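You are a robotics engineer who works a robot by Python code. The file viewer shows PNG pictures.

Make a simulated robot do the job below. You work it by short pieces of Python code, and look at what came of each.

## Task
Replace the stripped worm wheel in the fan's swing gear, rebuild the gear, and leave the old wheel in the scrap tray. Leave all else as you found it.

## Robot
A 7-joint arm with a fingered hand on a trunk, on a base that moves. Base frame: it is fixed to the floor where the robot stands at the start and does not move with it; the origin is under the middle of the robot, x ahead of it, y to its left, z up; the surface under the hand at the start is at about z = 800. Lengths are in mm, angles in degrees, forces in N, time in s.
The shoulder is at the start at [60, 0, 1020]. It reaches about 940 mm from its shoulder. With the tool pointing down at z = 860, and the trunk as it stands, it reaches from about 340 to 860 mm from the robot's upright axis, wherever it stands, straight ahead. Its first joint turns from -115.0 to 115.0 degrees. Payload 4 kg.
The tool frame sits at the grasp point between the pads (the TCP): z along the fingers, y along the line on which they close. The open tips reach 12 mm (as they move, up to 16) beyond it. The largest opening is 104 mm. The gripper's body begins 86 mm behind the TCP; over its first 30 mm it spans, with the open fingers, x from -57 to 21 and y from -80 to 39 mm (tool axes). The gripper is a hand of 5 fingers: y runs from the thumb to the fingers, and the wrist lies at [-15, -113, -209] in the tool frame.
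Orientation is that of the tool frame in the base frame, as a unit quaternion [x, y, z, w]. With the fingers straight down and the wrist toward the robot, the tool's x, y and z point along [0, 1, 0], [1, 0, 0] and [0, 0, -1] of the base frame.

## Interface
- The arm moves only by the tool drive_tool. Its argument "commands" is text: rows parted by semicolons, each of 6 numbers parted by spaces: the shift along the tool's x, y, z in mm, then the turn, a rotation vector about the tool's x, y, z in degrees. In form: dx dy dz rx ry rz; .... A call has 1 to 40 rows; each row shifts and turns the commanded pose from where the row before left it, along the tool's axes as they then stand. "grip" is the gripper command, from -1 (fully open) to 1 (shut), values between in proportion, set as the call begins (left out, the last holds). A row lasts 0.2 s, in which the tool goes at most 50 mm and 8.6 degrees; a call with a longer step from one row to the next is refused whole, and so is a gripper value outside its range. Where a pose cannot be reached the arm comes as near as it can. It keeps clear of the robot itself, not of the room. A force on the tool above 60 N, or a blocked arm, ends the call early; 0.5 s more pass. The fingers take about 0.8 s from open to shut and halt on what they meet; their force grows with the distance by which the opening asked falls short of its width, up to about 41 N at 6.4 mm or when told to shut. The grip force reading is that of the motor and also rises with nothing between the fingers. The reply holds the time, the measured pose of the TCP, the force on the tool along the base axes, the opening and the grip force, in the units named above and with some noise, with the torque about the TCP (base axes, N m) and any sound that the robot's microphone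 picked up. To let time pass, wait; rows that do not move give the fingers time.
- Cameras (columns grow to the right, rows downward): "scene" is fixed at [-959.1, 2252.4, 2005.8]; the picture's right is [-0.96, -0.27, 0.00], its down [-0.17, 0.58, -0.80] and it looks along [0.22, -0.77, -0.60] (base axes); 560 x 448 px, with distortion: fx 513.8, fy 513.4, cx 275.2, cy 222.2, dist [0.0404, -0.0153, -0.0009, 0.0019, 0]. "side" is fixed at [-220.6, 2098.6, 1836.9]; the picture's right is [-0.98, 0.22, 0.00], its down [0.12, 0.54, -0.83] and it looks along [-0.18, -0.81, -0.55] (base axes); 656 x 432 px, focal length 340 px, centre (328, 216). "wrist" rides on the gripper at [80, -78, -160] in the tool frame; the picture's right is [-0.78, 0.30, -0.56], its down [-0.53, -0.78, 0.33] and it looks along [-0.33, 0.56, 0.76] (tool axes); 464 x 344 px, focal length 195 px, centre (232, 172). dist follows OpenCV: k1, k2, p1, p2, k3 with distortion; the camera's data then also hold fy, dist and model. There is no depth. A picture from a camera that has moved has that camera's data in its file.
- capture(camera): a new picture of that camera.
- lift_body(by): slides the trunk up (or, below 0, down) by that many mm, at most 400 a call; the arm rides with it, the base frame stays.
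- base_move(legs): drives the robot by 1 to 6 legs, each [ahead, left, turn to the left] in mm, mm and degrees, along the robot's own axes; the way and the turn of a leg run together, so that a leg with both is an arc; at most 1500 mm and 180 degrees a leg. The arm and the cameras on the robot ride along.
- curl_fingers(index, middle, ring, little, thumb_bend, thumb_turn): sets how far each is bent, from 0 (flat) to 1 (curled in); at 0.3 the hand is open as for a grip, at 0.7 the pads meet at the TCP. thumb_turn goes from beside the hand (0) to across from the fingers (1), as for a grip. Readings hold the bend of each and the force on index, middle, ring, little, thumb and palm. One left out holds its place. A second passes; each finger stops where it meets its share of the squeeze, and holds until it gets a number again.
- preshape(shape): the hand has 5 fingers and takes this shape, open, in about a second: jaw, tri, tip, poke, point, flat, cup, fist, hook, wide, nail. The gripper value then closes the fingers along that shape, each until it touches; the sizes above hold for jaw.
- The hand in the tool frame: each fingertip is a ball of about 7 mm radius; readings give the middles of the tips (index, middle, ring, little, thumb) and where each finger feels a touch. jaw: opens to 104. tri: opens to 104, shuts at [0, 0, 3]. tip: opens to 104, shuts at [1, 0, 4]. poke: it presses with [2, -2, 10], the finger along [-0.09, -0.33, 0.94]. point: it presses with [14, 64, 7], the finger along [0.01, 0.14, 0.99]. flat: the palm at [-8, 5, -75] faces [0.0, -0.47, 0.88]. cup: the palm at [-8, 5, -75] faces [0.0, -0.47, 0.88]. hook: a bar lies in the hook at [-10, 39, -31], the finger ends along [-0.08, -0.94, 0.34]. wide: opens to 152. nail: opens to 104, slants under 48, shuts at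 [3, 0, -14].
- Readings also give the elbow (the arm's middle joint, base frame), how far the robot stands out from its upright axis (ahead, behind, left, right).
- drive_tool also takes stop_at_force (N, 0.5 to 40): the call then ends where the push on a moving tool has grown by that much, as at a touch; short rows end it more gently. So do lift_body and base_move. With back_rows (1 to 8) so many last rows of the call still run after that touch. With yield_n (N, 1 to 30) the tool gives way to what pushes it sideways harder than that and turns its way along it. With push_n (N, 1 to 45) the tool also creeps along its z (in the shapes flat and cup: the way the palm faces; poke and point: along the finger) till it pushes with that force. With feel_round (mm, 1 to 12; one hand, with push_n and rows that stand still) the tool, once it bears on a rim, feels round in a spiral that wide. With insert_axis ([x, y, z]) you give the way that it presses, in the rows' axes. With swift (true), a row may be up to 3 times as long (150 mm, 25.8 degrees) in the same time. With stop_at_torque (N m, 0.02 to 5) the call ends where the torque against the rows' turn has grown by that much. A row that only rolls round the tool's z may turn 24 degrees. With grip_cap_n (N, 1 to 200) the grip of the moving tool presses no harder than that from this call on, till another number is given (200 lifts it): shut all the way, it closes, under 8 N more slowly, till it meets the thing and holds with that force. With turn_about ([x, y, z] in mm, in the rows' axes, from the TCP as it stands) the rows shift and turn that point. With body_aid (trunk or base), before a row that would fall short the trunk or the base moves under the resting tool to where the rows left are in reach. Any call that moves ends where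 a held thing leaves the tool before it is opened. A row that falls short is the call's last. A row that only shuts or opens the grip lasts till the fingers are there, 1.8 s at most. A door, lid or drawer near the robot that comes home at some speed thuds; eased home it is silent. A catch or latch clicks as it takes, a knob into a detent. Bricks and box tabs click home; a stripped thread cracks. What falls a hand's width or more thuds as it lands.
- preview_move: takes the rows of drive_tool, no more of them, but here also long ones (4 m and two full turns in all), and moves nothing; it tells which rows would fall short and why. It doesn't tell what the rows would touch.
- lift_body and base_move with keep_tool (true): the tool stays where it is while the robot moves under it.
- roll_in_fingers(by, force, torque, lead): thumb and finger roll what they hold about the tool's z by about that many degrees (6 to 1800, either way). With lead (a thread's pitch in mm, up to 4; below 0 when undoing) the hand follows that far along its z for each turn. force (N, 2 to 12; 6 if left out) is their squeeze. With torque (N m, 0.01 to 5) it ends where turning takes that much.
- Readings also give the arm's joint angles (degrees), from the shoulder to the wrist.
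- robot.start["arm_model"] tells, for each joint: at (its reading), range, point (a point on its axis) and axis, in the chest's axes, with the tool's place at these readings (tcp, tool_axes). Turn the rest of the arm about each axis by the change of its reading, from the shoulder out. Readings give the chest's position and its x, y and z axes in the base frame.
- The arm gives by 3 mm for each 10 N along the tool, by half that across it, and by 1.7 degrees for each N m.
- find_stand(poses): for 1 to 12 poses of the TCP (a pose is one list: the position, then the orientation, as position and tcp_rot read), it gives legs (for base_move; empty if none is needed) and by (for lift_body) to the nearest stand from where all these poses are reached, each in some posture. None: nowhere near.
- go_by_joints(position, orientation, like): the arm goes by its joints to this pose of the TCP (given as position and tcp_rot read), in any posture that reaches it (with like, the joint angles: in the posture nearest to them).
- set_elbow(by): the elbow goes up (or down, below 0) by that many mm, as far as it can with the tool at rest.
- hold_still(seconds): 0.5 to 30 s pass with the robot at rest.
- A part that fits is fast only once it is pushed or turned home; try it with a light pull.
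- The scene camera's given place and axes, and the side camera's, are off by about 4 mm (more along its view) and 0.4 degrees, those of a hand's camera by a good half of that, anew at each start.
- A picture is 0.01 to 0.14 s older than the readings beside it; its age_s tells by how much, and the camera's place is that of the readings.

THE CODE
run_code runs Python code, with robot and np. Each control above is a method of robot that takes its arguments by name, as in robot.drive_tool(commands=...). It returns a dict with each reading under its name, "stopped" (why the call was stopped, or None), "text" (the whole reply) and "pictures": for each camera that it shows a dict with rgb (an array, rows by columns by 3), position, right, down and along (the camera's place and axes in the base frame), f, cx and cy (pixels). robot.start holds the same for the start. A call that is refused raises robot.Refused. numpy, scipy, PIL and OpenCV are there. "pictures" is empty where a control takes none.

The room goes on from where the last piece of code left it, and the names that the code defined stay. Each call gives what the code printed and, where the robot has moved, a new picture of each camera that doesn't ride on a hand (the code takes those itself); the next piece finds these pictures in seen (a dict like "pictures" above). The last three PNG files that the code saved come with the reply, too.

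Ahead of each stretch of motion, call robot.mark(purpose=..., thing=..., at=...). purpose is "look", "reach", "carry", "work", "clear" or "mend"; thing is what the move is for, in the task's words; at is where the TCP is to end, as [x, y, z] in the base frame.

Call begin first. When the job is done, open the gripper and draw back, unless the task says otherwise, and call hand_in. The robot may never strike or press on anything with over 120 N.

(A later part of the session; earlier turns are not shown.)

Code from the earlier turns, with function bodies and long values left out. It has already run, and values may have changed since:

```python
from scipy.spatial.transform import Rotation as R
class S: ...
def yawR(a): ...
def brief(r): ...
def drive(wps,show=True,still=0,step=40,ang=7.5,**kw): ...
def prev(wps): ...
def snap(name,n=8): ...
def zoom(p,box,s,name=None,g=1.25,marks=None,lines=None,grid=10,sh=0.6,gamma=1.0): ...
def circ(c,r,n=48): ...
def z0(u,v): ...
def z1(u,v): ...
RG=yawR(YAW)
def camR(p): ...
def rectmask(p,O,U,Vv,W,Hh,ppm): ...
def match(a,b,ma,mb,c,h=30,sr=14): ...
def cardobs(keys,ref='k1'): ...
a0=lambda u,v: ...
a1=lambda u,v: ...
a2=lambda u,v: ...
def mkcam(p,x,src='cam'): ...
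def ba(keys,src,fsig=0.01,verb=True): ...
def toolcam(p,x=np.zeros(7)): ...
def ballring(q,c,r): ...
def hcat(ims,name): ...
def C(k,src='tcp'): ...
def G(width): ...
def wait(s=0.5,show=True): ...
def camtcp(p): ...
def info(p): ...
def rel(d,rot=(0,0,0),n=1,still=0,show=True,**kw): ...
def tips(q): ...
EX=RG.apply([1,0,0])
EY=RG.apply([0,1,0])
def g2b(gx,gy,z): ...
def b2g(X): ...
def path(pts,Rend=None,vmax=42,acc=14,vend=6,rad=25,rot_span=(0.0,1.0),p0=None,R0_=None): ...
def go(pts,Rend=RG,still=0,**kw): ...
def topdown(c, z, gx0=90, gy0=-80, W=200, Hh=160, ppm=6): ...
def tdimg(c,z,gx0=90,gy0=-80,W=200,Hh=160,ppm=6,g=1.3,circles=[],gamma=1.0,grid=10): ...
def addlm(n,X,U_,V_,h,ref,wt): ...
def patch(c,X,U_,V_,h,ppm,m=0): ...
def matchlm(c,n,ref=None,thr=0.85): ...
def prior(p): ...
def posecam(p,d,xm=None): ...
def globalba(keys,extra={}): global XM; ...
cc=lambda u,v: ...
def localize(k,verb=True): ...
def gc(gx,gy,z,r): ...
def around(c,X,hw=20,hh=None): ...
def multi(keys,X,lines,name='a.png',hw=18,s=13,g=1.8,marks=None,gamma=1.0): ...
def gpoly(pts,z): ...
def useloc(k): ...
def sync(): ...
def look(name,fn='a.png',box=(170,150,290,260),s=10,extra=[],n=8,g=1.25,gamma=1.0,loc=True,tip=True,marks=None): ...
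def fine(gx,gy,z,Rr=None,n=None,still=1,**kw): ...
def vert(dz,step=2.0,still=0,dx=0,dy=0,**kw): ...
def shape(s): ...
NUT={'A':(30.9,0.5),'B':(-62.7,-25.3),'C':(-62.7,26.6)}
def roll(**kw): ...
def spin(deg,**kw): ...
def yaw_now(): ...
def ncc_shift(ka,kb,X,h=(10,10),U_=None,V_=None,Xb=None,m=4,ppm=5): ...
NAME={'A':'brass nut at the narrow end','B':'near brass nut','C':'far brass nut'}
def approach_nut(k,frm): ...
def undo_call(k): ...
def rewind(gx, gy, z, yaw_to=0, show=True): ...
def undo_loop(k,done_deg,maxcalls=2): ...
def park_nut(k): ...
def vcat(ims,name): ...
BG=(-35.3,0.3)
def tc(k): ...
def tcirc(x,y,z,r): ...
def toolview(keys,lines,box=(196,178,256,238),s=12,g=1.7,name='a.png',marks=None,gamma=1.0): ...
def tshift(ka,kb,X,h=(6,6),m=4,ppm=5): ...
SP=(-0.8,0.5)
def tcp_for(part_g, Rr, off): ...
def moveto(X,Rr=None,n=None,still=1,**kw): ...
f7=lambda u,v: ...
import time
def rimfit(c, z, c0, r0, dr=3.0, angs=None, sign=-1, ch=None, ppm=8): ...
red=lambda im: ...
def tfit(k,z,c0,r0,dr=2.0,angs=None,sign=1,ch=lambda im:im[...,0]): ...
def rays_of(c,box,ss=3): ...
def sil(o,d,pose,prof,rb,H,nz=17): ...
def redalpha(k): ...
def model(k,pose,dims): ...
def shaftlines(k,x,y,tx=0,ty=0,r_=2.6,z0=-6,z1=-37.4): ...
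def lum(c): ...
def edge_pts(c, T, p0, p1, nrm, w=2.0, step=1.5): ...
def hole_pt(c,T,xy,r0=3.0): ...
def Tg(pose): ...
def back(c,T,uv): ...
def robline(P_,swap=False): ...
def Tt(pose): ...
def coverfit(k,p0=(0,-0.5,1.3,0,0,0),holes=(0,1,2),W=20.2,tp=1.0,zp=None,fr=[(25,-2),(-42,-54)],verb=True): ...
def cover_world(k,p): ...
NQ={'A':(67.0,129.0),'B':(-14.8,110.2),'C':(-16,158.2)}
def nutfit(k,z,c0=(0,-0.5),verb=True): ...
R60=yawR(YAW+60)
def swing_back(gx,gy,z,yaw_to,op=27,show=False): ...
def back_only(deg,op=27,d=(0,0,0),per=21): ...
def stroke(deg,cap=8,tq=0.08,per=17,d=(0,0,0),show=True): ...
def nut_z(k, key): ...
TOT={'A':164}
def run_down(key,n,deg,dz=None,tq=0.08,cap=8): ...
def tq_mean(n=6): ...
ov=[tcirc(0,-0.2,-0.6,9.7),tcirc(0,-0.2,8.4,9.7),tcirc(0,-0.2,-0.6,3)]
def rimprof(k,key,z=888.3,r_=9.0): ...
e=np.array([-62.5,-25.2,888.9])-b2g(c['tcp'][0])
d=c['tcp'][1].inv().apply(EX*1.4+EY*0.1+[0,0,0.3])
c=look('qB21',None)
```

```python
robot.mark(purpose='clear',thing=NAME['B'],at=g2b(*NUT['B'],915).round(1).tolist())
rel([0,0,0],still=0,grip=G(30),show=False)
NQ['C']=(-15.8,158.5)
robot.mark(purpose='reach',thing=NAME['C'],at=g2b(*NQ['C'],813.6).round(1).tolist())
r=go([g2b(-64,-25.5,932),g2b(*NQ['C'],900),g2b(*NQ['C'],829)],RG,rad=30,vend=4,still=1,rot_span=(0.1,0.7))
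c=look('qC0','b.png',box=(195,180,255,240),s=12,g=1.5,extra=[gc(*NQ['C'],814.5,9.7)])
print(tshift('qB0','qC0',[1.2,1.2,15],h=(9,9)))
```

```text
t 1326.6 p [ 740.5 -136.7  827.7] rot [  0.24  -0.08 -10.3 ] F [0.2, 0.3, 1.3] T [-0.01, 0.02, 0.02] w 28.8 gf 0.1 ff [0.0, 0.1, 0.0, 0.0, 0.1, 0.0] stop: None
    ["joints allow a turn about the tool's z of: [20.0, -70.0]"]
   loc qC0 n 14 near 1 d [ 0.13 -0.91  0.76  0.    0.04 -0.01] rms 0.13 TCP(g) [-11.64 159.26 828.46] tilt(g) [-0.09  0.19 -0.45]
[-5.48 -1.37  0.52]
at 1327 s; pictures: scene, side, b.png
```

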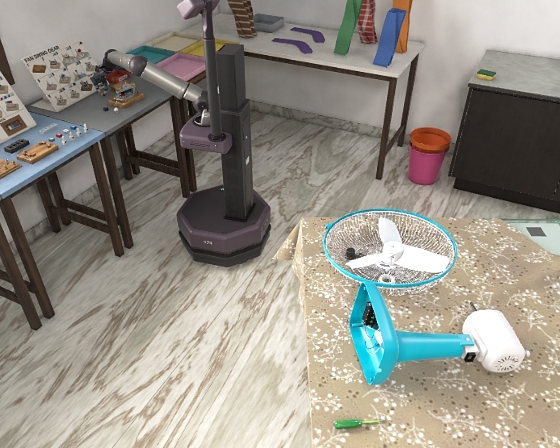

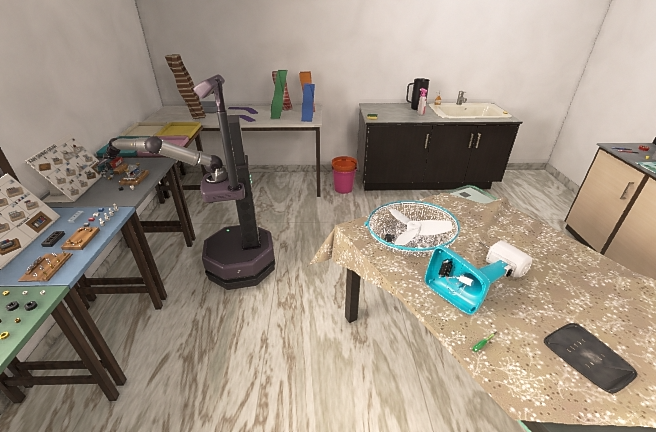

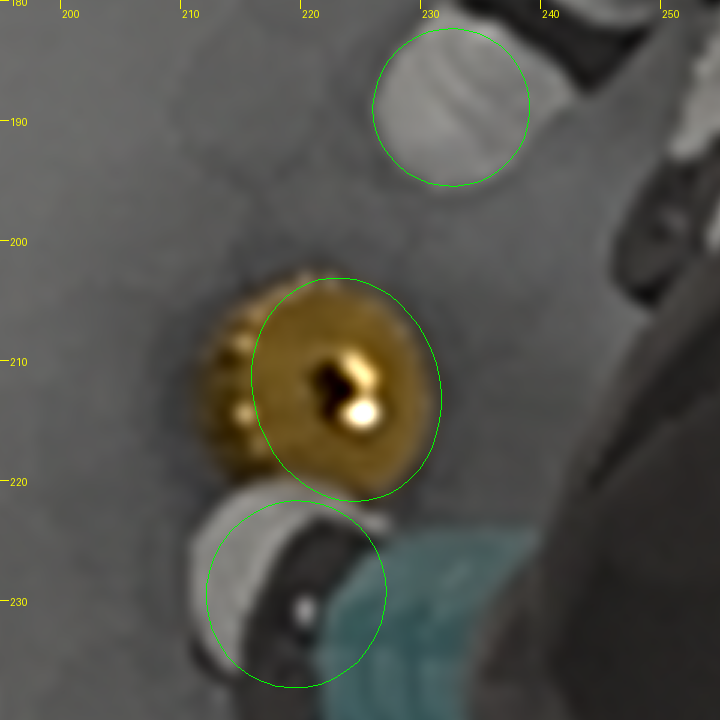

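```python
fine(-15.4,158.6,813.7,RG,n=4,stop_at_force=3)
c=look('qC1',None)
toolview(['qB1','qC1'],[tcirc(0.2,-0.5,-0.6,9.7)],box=(208,188,244,228),s=14,g=1.5)
```

```text
t 1327.9 p [ 737.4 -140.2  815.1] rot [  0.24   0.08 -10.71] F [-0.2, -0.4, 0.3] T [0.04, -0.01, -0.01] w 28.8 gf 0.0 ff [0.0, 0.1, 0.0, 0.0, 0.0, 0.1] stop: None
    ["joints allow a turn about the tool's z of: [20.0, -70.0]"]
   loc qC1 n 12 near 0 d [ 0.98  0.22 -0.38 -0.02  0.01  0.02] rms 0.08 TCP(g) [-14.39 157.49 814.72] tilt(g) [-0.03  0.21  0.05]
at 1328 s; pictures: scene, side, a.png
```

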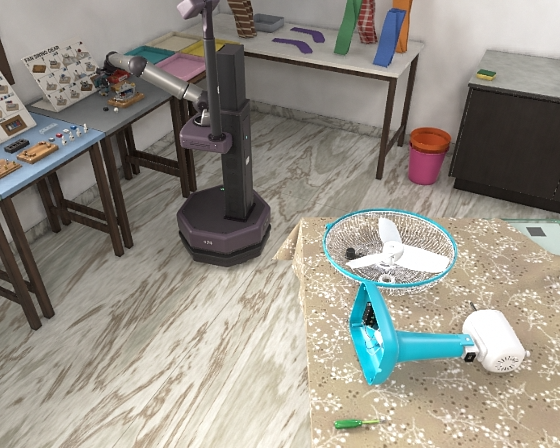

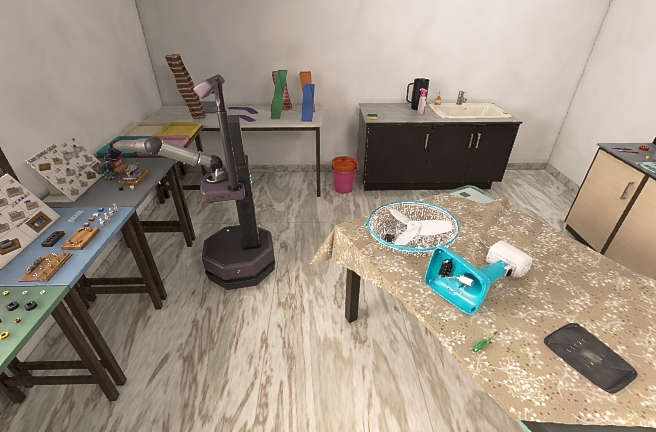

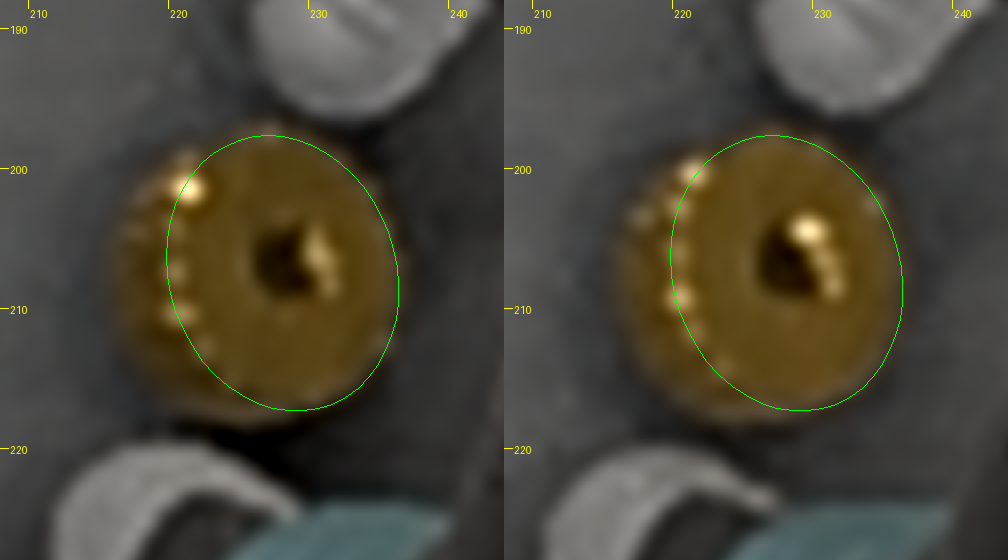

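```python
rel([-0.5,0.6,0.9],show=False)
r=rel([0,0,0],still=2,grip=1,grip_cap_n=5)
c=look('qC2',None)
assert 12<r['width']<19
OFFN=np.array([0.2,-0.8,0])
robot.mark(purpose='carry',thing=NAME['C'],at=g2b(*NUT['C'],892).round(1).tolist())
sync();g0=b2g(S.p)
r=go([g2b(g0[0],g0[1],912),tcp_for((*NUT['C'],930),R60,OFFN),tcp_for((*NUT['C'],909),R60,OFFN)],R60,rad=30,vmax=36,acc=12,vend=4,rot_span=(0.15,0.85),still=1)
c=look('qC3','b.png',box=(180,160,280,260),s=9,g=1.3,extra=[gc(*NUT['C'],885,2.5),gc(*NUT['C'],877,2.5),gc(*SP,897,2.6),gc(*BG,884,2.6),gc(*NUT['B'],889,9.5)])
print('want',b2g(tcp_for((*NUT['C'],909),R60,OFFN)))
toolview(['qC1','qC2','qC3'],[tcirc(0.2,-0.8,-0.8,9.5),tcirc(0.2,-0.8,8.2,9.5),tcirc(0.2,-0.8,-0.8,3)],box=(208,188,244,228),s=14,g=1.5)
```

```text
t 1330.1 p [ 738.6 -141.6  814.2] rot [  0.24   0.08 -10.71] F [-0.7, -0.1, -0.5] T [0.0, 0.01, 0.03] w 15.7 gf 5.3 ff [5.0, 0.1, 0.0, 0.0, 5.0, 0.1] stop: None
    ['mean force: [0.0, 0.23, 0.02]', 'touch: [[1.2, 9.0, 3.4], -, -, -, [0.1, -10.8, 3.1]]', "joints allow a turn about the tool's z of: [20.0, -70.0]"]
   tips [-0.1, 14.0, 3.9] [-7.7, -3.3, -55.6] [-0.3, -14.4, 3.2]
   loc qC2 n 11 near 0 d [-0.22  0.14 -0.85 -0.    0.   -0.  ] rms 0.07 TCP(g) [-15.84 157.77 813.35] tilt(g) [ 0.02  0.27 -0.08]
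t 1333.3 p [ 601.3 -160.6  909.2] rot [-0.17  0.   49.14] F [0.2, 0.1, -1.2] T [0.01, 0.01, 0.0] w 15.7 gf 5.3 ff [5.0, 0.0, 0.0, 0.1, 5.0, 0.2] stop: None
    ['touch: [[1.3, 9.1, 4.0], -, -, -, [0.3, -10.2, 3.6]]', "joints allow a turn about the tool's z of: [90.0, -50.0]"]
   loc qC3 n 28 near 13 d [ 0.11 -1.57 -0.11  0.    0.07 -0.05] rms 0.27 TCP(g) [-61.63  27.02 909.09] tilt(g) [  0.17  -0.07 -59.76]
want [-62.11  27.17 909.  ]
at 1333 s; pictures: scene, side, b.png, a.png
```

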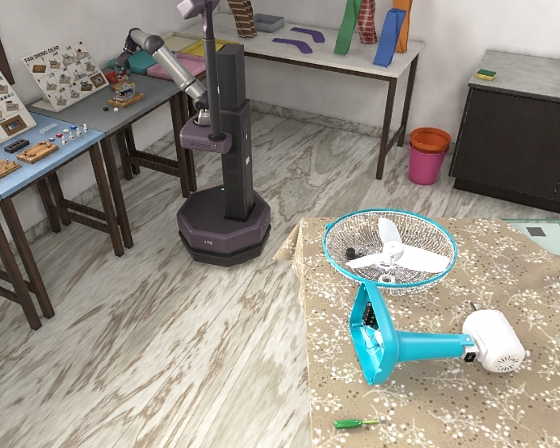

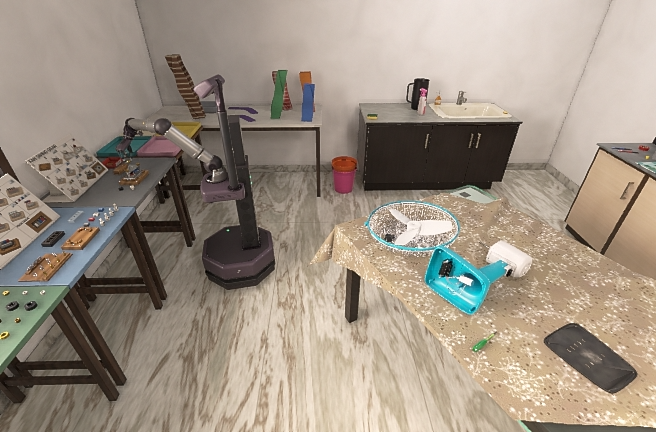

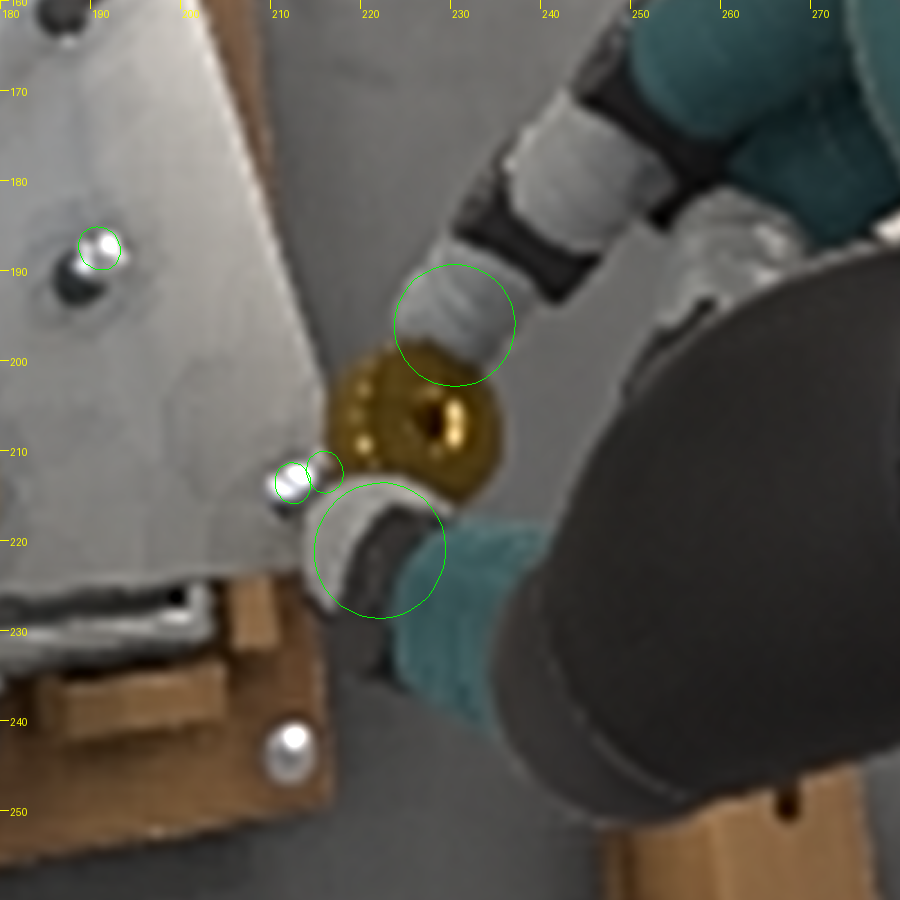

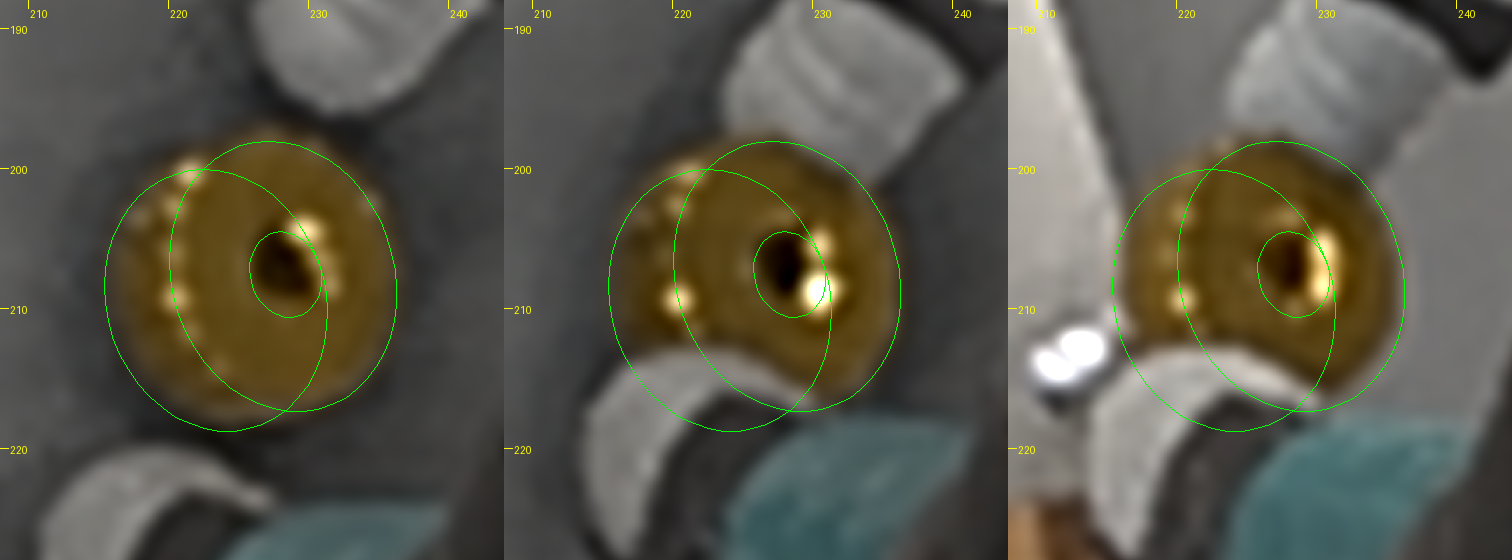

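```python
OFFN=np.array([0.4,-0.4,0])
moveto(tcp_for((*NUT['C'],899.5),R60,OFFN),R60,n=3)
c=look('qC4',None)
print('want',b2g(tcp_for((*NUT['C'],899.5),R60,OFFN)))
toolview(['qC3','qC4'],[tcirc(*OFFN[:2],-0.8,9.5),tcirc(*OFFN[:2],8.2,9.5),tcirc(*OFFN[:2],-0.8,3)],box=(208,188,244,228),s=16,g=1.5)
```

```text
t 1334.3 p [ 601.5 -162.   898.2] rot [-0.17  0.17 49.61] F [-0.1, 0.7, 0.3] T [0.02, 0.01, -0.02] w 15.7 gf 5.0 ff [5.0, 0.1, 0.0, 0.0, 5.1, 0.0] stop: None
    ['touch: [[0.7, 9.3, 3.7], -, -, -, [-0.1, -9.9, 3.0]]', "joints allow a turn about the tool's z of: [90.0, -50.0]"]
   loc qC4 n 26 near 11 d [ 0.51 -0.61  1.01 -0.    0.17 -0.1 ] rms 0.54 TCP(g) [-61.95  27.69 899.21] tilt(g) [  0.3   -0.02 -60.24]
want [-62.55  27.15 899.5 ]
at 1334 s; pictures: scene, side, a.png
```

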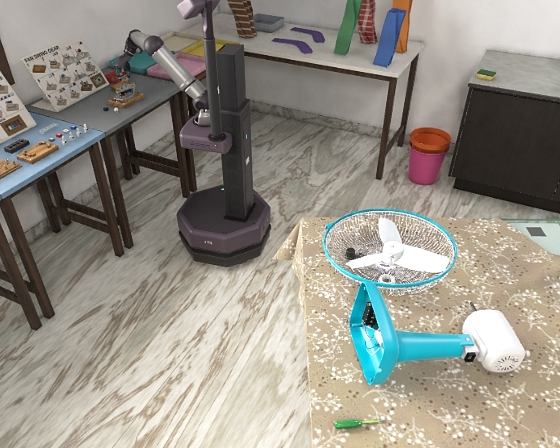

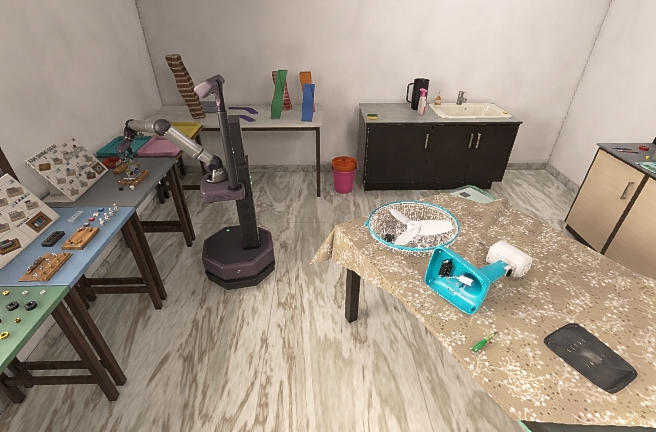

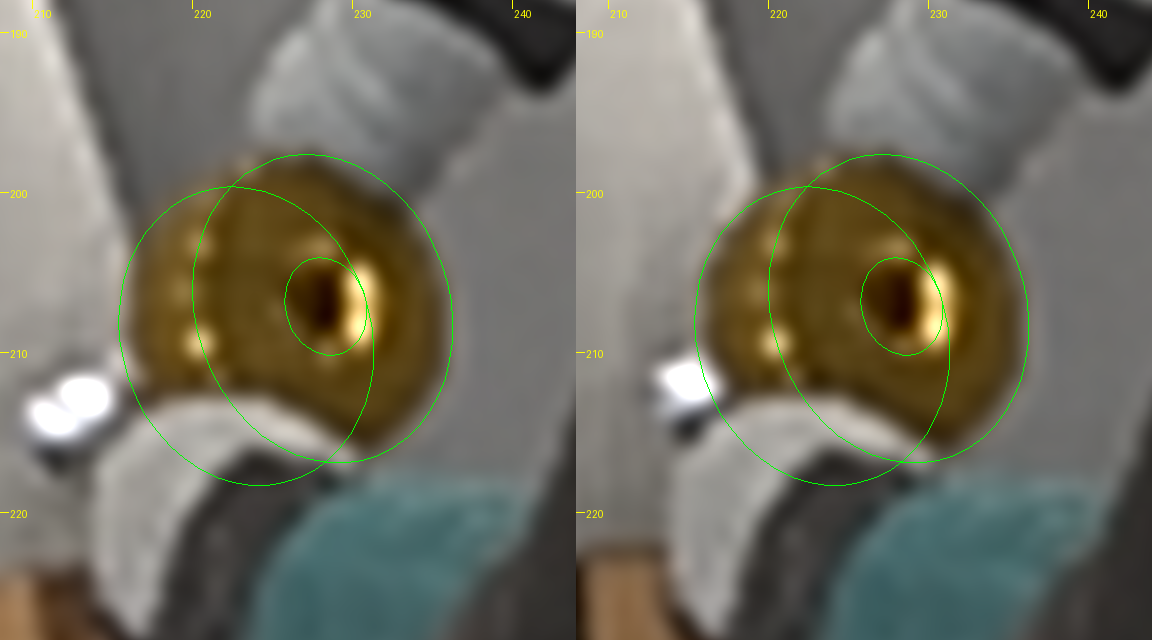

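```python
sync();t_=b2g(tcp_for((*NUT['C'],900),R60,OFFN))+[0,-0.2,0]
r=drive([(g2b(t_[0],t_[1],898.6),None,0.7),(g2b(t_[0],t_[1],888.5),None,0.7)],stop_at_force=2)
c=look('qC5',None);print('want',t_)
toolview(['qC4','qC5'],[tcirc(*OFFN[:2],-0.8,9.5),tcirc(*OFFN[:2],8.2,9.5),tcirc(*OFFN[:2],-0.8,3)],box=(208,188,244,228),s=16,g=1.5)
```

```text
t 1337.8 p [ 602.1 -163.6  892.2] rot [-0.08  0.08 49.61] F [-0.5, 1.0, 1.3] T [0.02, 0.03, -0.02] w 16.0 gf 4.9 ff [4.9, 0.1, 0.1, 0.0, 5.1, 0.0] stop: stopped in row 15: the force on the tool changed by as much as was asked; the commanded pose now lies on the row's line, as far along as the tool got
    ['touch: [[1.1, 9.0, 3.8], -, -, -, [1.3, -10.4, 3.7]]', "joints allow a turn about the tool's z of: [90.0, -50.0]", "stopped in row 15: the force on the tool changed by as much as was asked; the commanded pose now lies on the row's line, as far along as the tool got"]
   loc qC5 n 26 near 11 d [-1.18 -0.43 -0.34 -0.01  0.14 -0.05] rms 0.36 TCP(g) [-63.55  26.89 891.86] tilt(g) [  0.32  -0.04 -60.23]
want [-62.55  26.95 900.  ]
at 1338 s; pictures: scene, side, a.png
```

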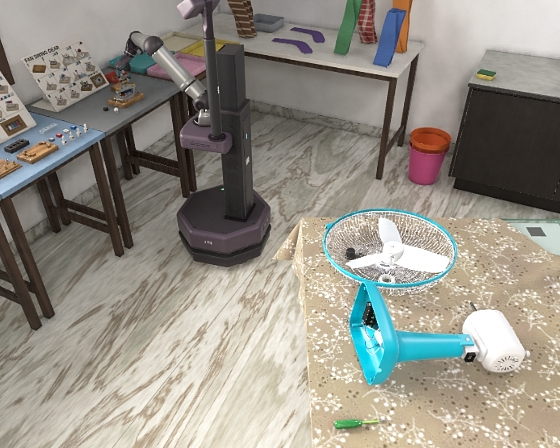

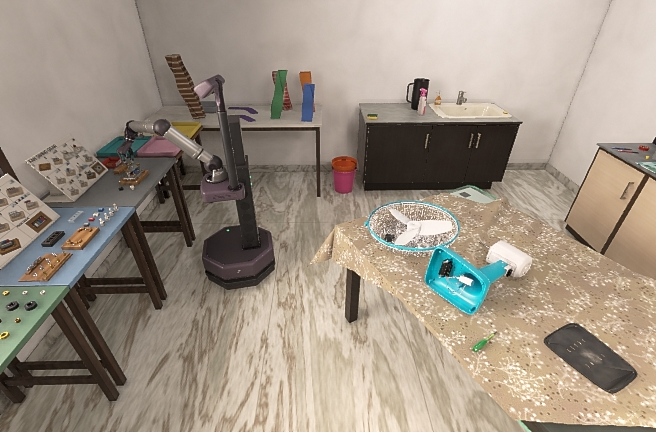

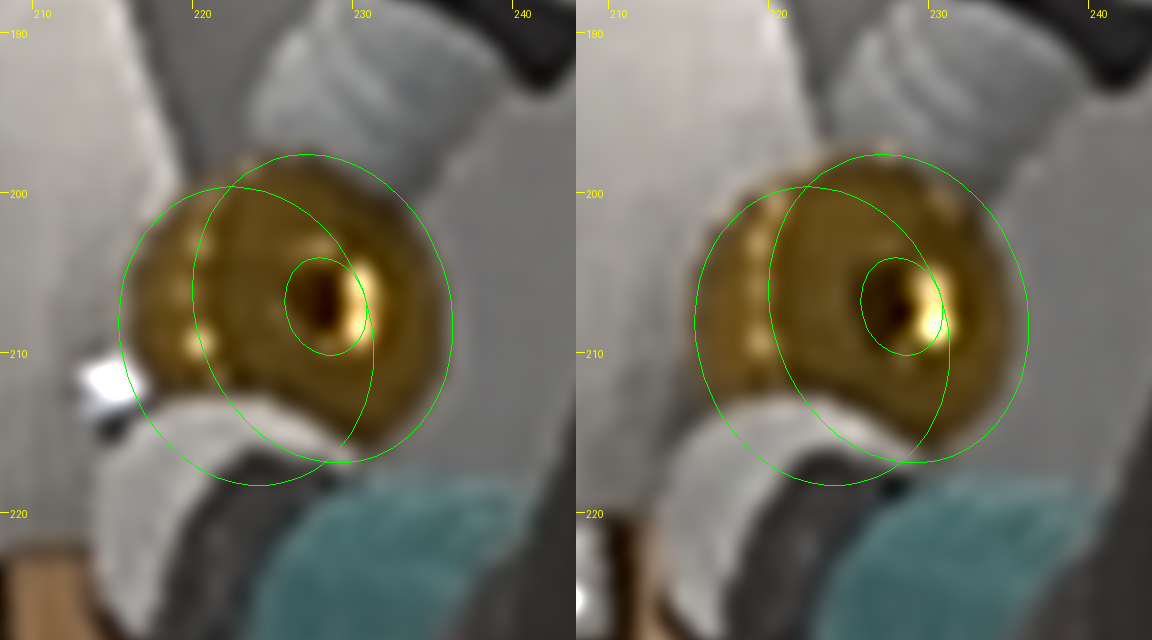

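```python
robot.mark(purpose='work',thing=NAME['C'],at=g2b(*NUT['C'],888.6).round(1).tolist())
r=rel([0,0,0],rot=(0,0,76),n=9,push_n=2,turn_about=[0.6,-0.3,0])
c=look('qC6',None)
TOT['C']=76
sync();prev([(S.p,RG*R.from_euler('z',-92,degrees=True))])
r=swing_back(-62.6,26.7,891.0,-92,show=True)
c=look('qC7',None,loc=False)
toolview(['qC6','qC7'],ov,box=(200,180,252,246),s=11,g=1.5)
```

```text
t 1340.3 p [ 600.5 -164.3  890.9] rot [ -0.25  -0.08 -26.5 ] F [0.0, -0.8, 2.3] T [0.02, 0.0, 0.02] w 15.2 gf 4.9 ff [5.4, 0.0, 0.0, 0.1, 4.8, 0.0] stop: None
    ['touch: [[-0.5, 9.4, 3.1], -, -, -, [-0.5, -10.1, 2.3]]', "joints allow a turn about the tool's z of: [20.0, -130.0]"]
   tips [1.3, 12.9, 3.6] [-7.8, -2.5, -57.3] [-0.4, -16.2, 3.4]
   loc qC6 n 22 near 14 d [ 0.47  0.97  0.46 -0.   -0.02  0.05] rms 0.39 TCP(g) [-62.85  26.8  891.36] tilt(g) [-0.08 -0.15 15.68]
every row is in reach
fingertips at the last pose, as now bent (base frame): [[602.0, -150.0, 886.0], [608.0, -168.0, 947.0], [626.0, -173.0, 954.0], [637.0, -175.0, 959.0], [599.0, -179.0, 887.0]]
t 1343.2 p [ 599.8 -163.5  890.4] rot [-0.09 -0.26 81.17] F [-0.3, -0.7, -0.1] T [0.0, 0.0, -0.02] w 26.7 gf 0.0 ff [0.1, 0.0, 0.0, 0.0, 0.0, 0.0] stop: None
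    ["joints allow a turn about the tool's z of: [130.0, -20.0]"]
at 1343 s; pictures: scene, side, a.png
```

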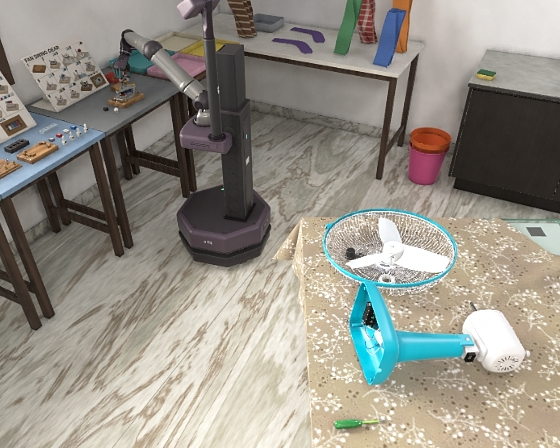

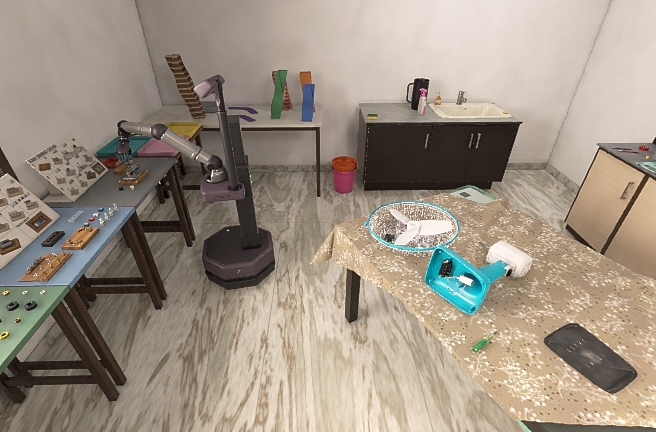

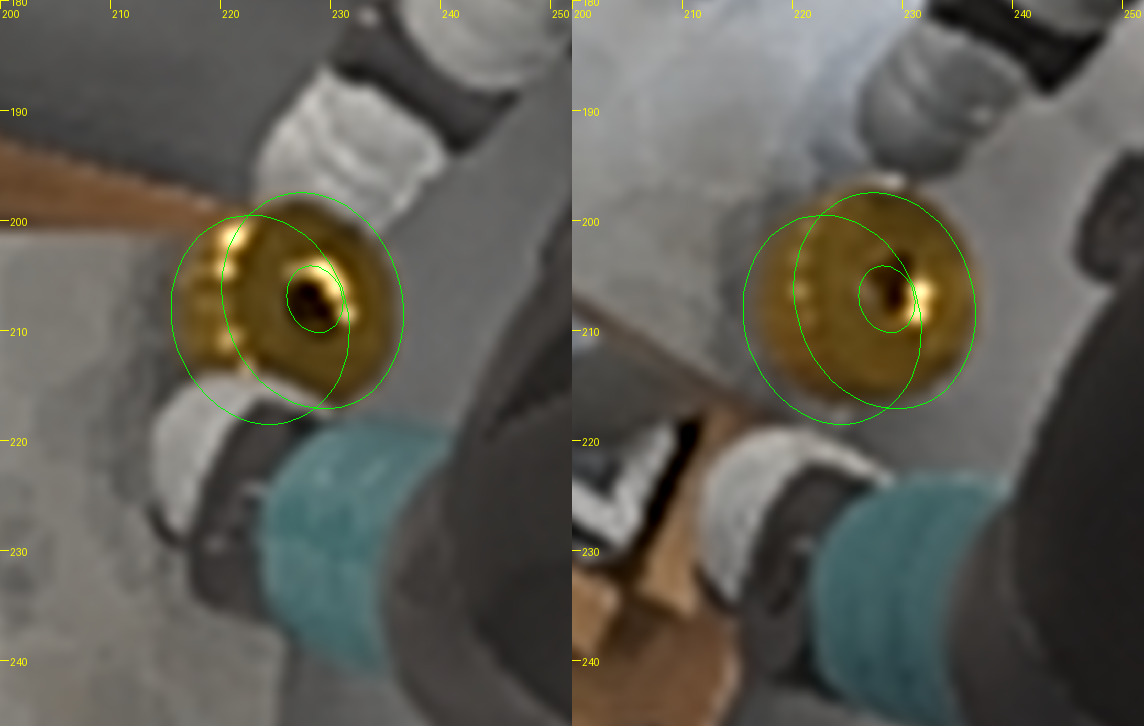

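```python
r=run_down('C',6,108,dz=0.2)
c=look('qC8',None,loc=False);print(TOT)
toolview(['qC7','qC8'],ov,box=(200,180,252,246),s=11,g=1.5)
```

```text
t 1346.1 p [-61.9  26.3 890.5] turn 108.0 F [-1.7, -0.2, -0.4] T [-0.02, 0.01, 0.03] w 15.4 ff 6.4 8.2 touch [0.7, 9.3, 5.0] [1.3, -10.8, 3.4] None []
t 1351.6 p [-64.   26.5 889.1] turn 107.9 F [-2.4, -1.2, 0.3] T [0.0, 0.02, 0.03] w 15.6 ff 5.8 7.9 touch [0.0, 10.5, 3.6] [0.1, -9.5, 2.1] None []
t 1357.0 p [-63.5  26.4 889.6] turn 107.9 F [-2.1, -1.4, 0.5] T [-0.01, -0.01, 0.03] w 14.7 ff 6.4 7.9 touch [-0.9, 9.3, 3.2] [0.7, -10.5, 3.2] None []
t 1362.9 p [-61.3  26.3 889.7] turn 108.1 F [-1.0, -0.4, -0.7] T [0.0, -0.02, 0.01] w 15.0 ff 6.9 7.3 touch [-0.3, 9.0, 4.0] [0.3, -9.9, 2.8] None []
t 1368.5 p [-64.2  26.5 888.8] turn 107.9 F [1.3, -2.0, 0.0] T [0.0, -0.02, -0.01] w 16.1 ff 8.3 6.6 touch [0.1, 8.3, 3.6] [2.0, -10.0, 2.0] None []
t 1374.1 p [-62.4  26.2 888.1] turn 108.0 F [0.5, -1.4, -0.5] T [-0.05, -0.03, 0.01] w 13.7 ff 8.0 7.8 touch [0.2, 9.6, 3.8] [1.2, -9.6, 2.8] None []
{'A': 1676, 'B': 1572, 'C': 724}
at 1377 s; pictures: scene, side, a.png
```

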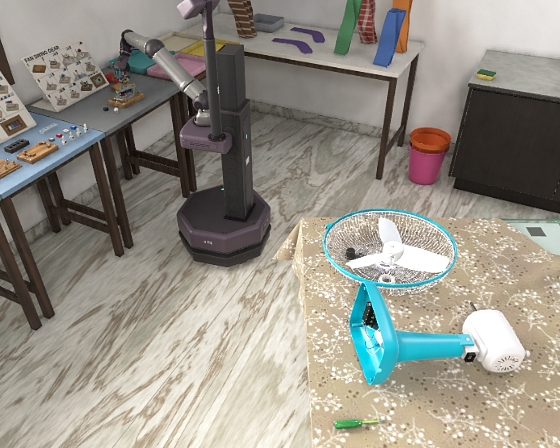

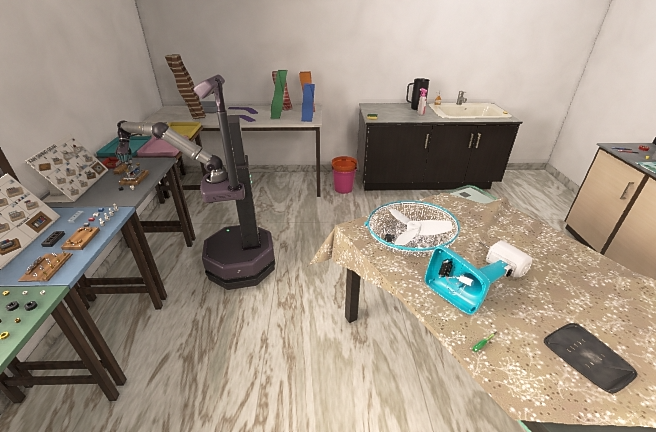

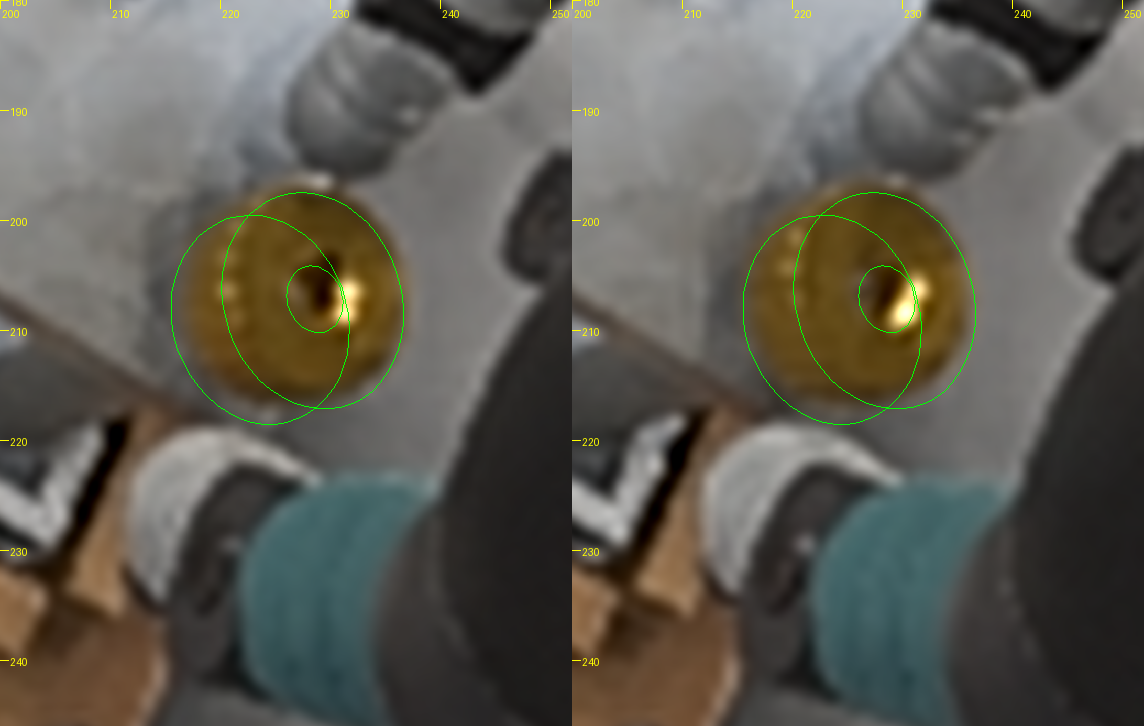

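```python
r=run_down('C',7,108,dz=-0.03)
c=look('qC9',None,loc=yaw_now()>-65);print(TOT,yaw_now())
toolview(['qC8','qC9'],ov,box=(200,180,252,246),s=11,g=1.5)
```

```text
t 1379.5 p [-63.8  25.2 888.2] turn 108.4 F [-2.8, -0.2, 0.1] T [-0.01, 0.0, 0.03] w 16.3 ff 5.3 7.8 touch [-0.9, 10.5, 3.7] [0.3, -9.0, 2.5] None []
t 1385.3 p [-63.4  27.  888.7] turn 108.4 F [-1.0, -1.5, -0.8] T [0.04, -0.03, 0.03] w 14.5 ff 7.0 7.5 touch [-1.0, 8.6, 3.9] [0.1, -9.9, 2.5] None []
t 1390.9 p [-62.6  26.3 888.9] turn 108.1 F [-0.8, -1.7, -0.9] T [-0.01, -0.01, 0.02] w 16.9 ff 7.0 6.7 touch [-0.4, 10.0, 3.7] [1.8, -10.0, 1.5] None []
t 1396.5 p [-62.2  25.3 888.5] turn 108.0 F [-1.6, 0.3, 0.3] T [-0.01, 0.0, 0.02] w 14.8 ff 6.7 8.9 touch [-0.2, 9.9, 3.5] [1.7, -9.9, 2.9] None []
t 1402.1 p [-64.8  25.3 889.7] turn 108.0 F [-3.6, -2.1, 0.3] T [0.01, 0.02, 0.02] w 13.1 ff 5.8 9.1 touch [2.3, 9.3, 4.2] [1.2, -9.9, 2.2] None []
t 1408.6 p [-63.2  26.  887.9] turn 108.2 F [-2.1, 0.1, 0.1] T [-0.01, -0.01, 0.03] w 15.7 ff 6.2 7.1 touch [2.1, 8.5, 4.5] [-1.3, -10.3, 2.0] None []
t 1414.7 p [-61.9  25.6 888.8] turn 108.0 F [-1.1, -2.4, -0.2] T [-0.01, -0.03, 0.01] w 15.1 ff 7.9 7.6 touch [1.0, 10.0, 4.2] [-1.8, -8.6, 2.2] None []
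{'A': 1676, 'B': 1572, 'C': 1480} -91.52458195740194
at 1417 s; pictures: scene, side, a.png
```

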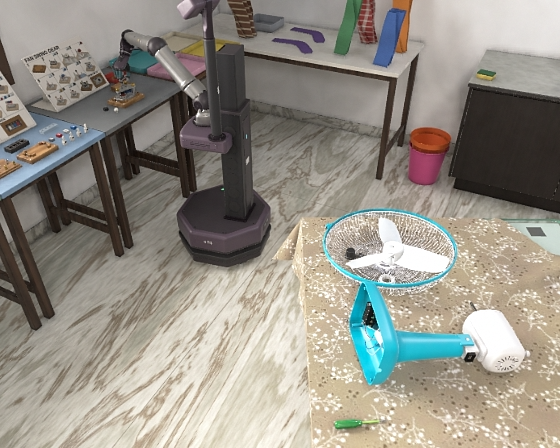

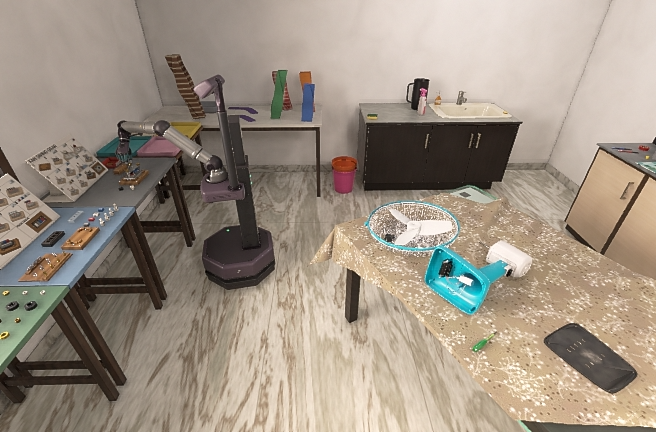

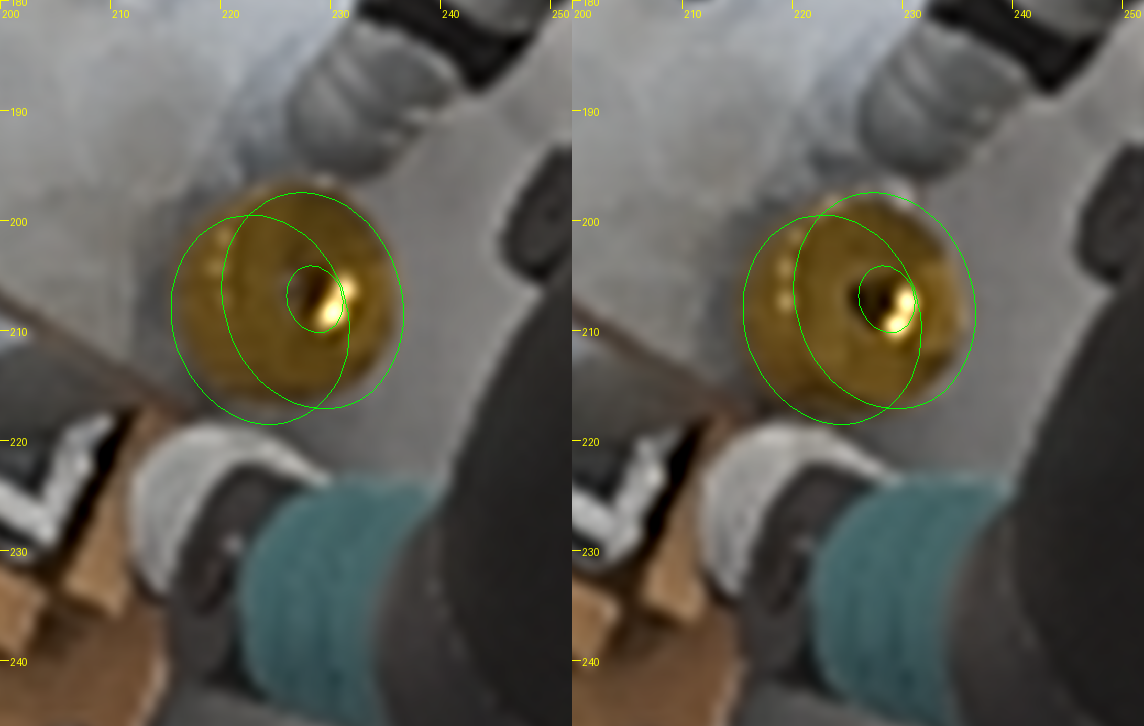

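```python
r=run_down('C',4,108,dz=0.0,cap=9,tq=0.085)
c=look('qC10',None,loc=yaw_now()>-65);print(TOT,yaw_now())
toolview(['qC9','qC10'],ov,box=(200,180,252,246),s=11,g=1.5)
```

```text
t 1420.3 p [-57.5  28.9 888.7] turn 107.6 F [4.1, 6.1, 0.2] T [-0.01, -0.01, -0.02] w 6.3 ff 10.0 6.4 touch [1.1, 6.1, 2.3] [-1.3, -8.7, 1.7] None []
t 1428.2 p [-59.6  25.7 888.6] turn 108.1 F [3.1, 4.1, 0.4] T [-0.02, -0.02, 0.02] w 12.4 ff 4.5 3.7 touch [0.7, 9.4, 3.5] [-2.0, -8.9, 3.2] None []
t 1434.1 p [-67.7  26.6 888.5] turn 108.1 F [-2.2, -9.4, 0.0] T [0.04, -0.06, 0.06] w 12.0 ff 6.3 9.6 touch [1.6, 8.0, 3.7] [-3.2, -8.2, 0.7] None []
t 1441.4 p [-69.9  26.4 887.9] turn 108.2 F [-1.1, -9.8, -1.1] T [0.02, -0.02, 0.0] w 6.1 ff 5.3 8.9 touch [2.9, 7.9, 2.3] [-2.2, -0.9, -0.5] None []
{'A': 1676, 'B': 1572, 'C': 1912} -91.63882525745258
at 1445 s; pictures: scene, side, a.png
```

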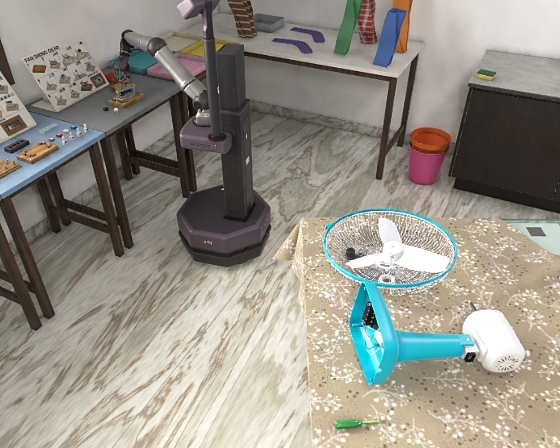

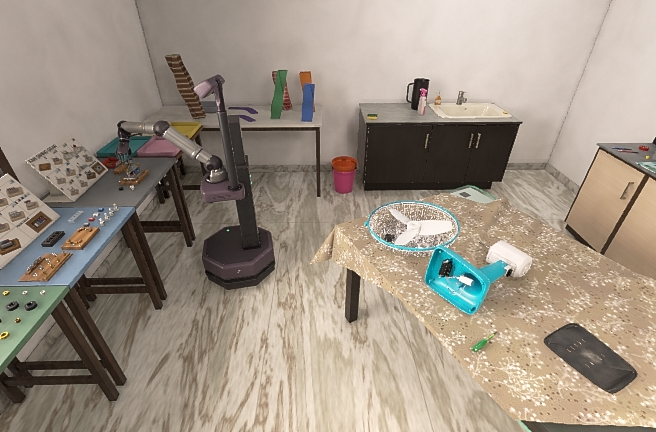

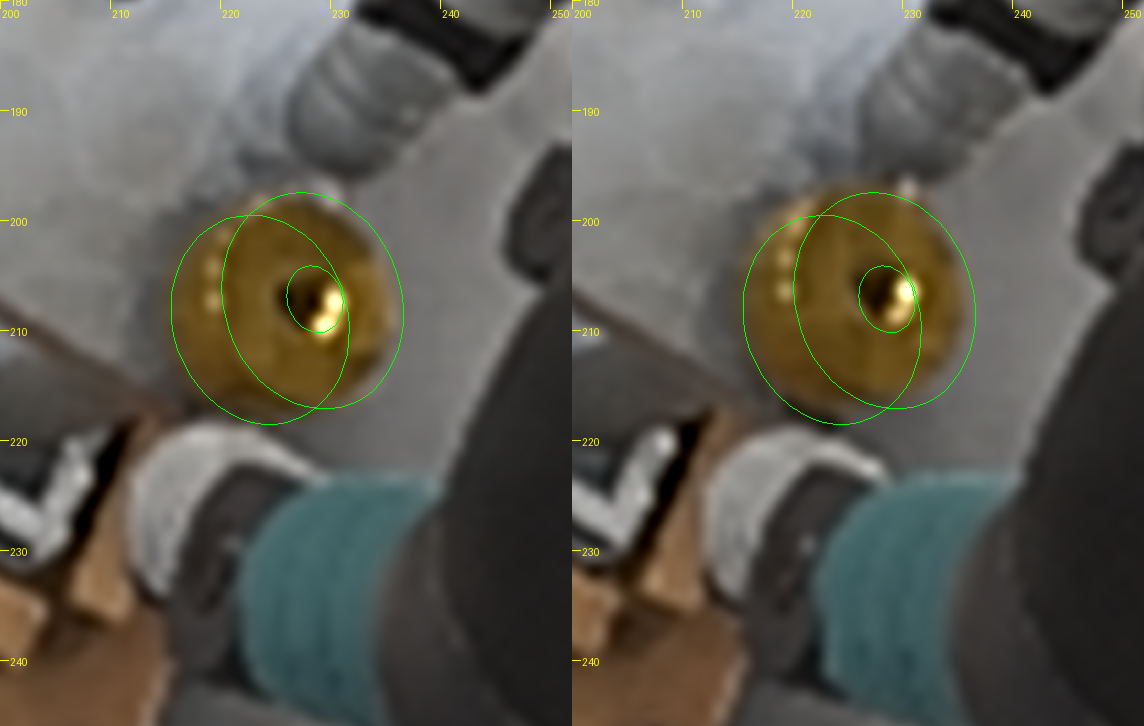

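```python
t0=time.time()
r=robot.roll_in_fingers(by=80,force=8,torque=0.08,lead=0.8);S.r=r
print(r['text']);print(time.time()-t0,yaw_now())
c=look('qC11',None,loc=yaw_now()>-65)
toolview(['qC10','qC11'],ov,box=(200,180,252,246),s=11,g=1.5)
```

```text
t: 1463.2
position: [602.3, -160.4, 889.4]
tcp_rot: [0.249, 0.969, 0.004, -0.004]
contact_force: [-0.1, -2.3, -0.2]
mean force: [0.23, 0.3, -0.16]
wrist_torque: [0.02, -0.05, 0.02]
width: 16.0
gripper_force: 5.3
shape: tip
bend: [0.65, 0.95, 0.97, 0.98, 0.63, 1.0]
finger forces: [4.9, 0.0, 0.0, 0.0, 6.0, 0.1]
fingertips: [[0.6, 12.6, 4.5], [-8.4, -4.7, -49.3], [-24.9, -7.0, -58.4], [-36.0, -7.7, -63.9], [-1.8, -17.3, 2.8]]
touch: [[-0.4, 7.9, 3.6], -, -, -, [-1.1, -12.3, 3.1]]
joint angles: [10.3, 43.8, -34.5, 62.5, -120.4, -89.6, 74.7]
elbow: [297.1, -44.3, 1161.0]
trunk travel left (down, up): [-488.0, 502.0]
robot x, y, heading: [-1.5, -2.2, -0.3]
stands out: [667.0, 276.0, 276.0, 336.0]
chest position: [1.8, -0.1, 909.2]
chest axes: [[1.0, -0.0001, -0.0019], [0.0001, 1.0, 0.0002], [0.0019, -0.0002, 1.0]]
fingers rolled: 39.0
strokes: 2
stopped: the twist at the wrist rose to the torque asked for
44.917341232299805 -71.87666142992659
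at 1463 s; pictures: scene, side, a.png
```

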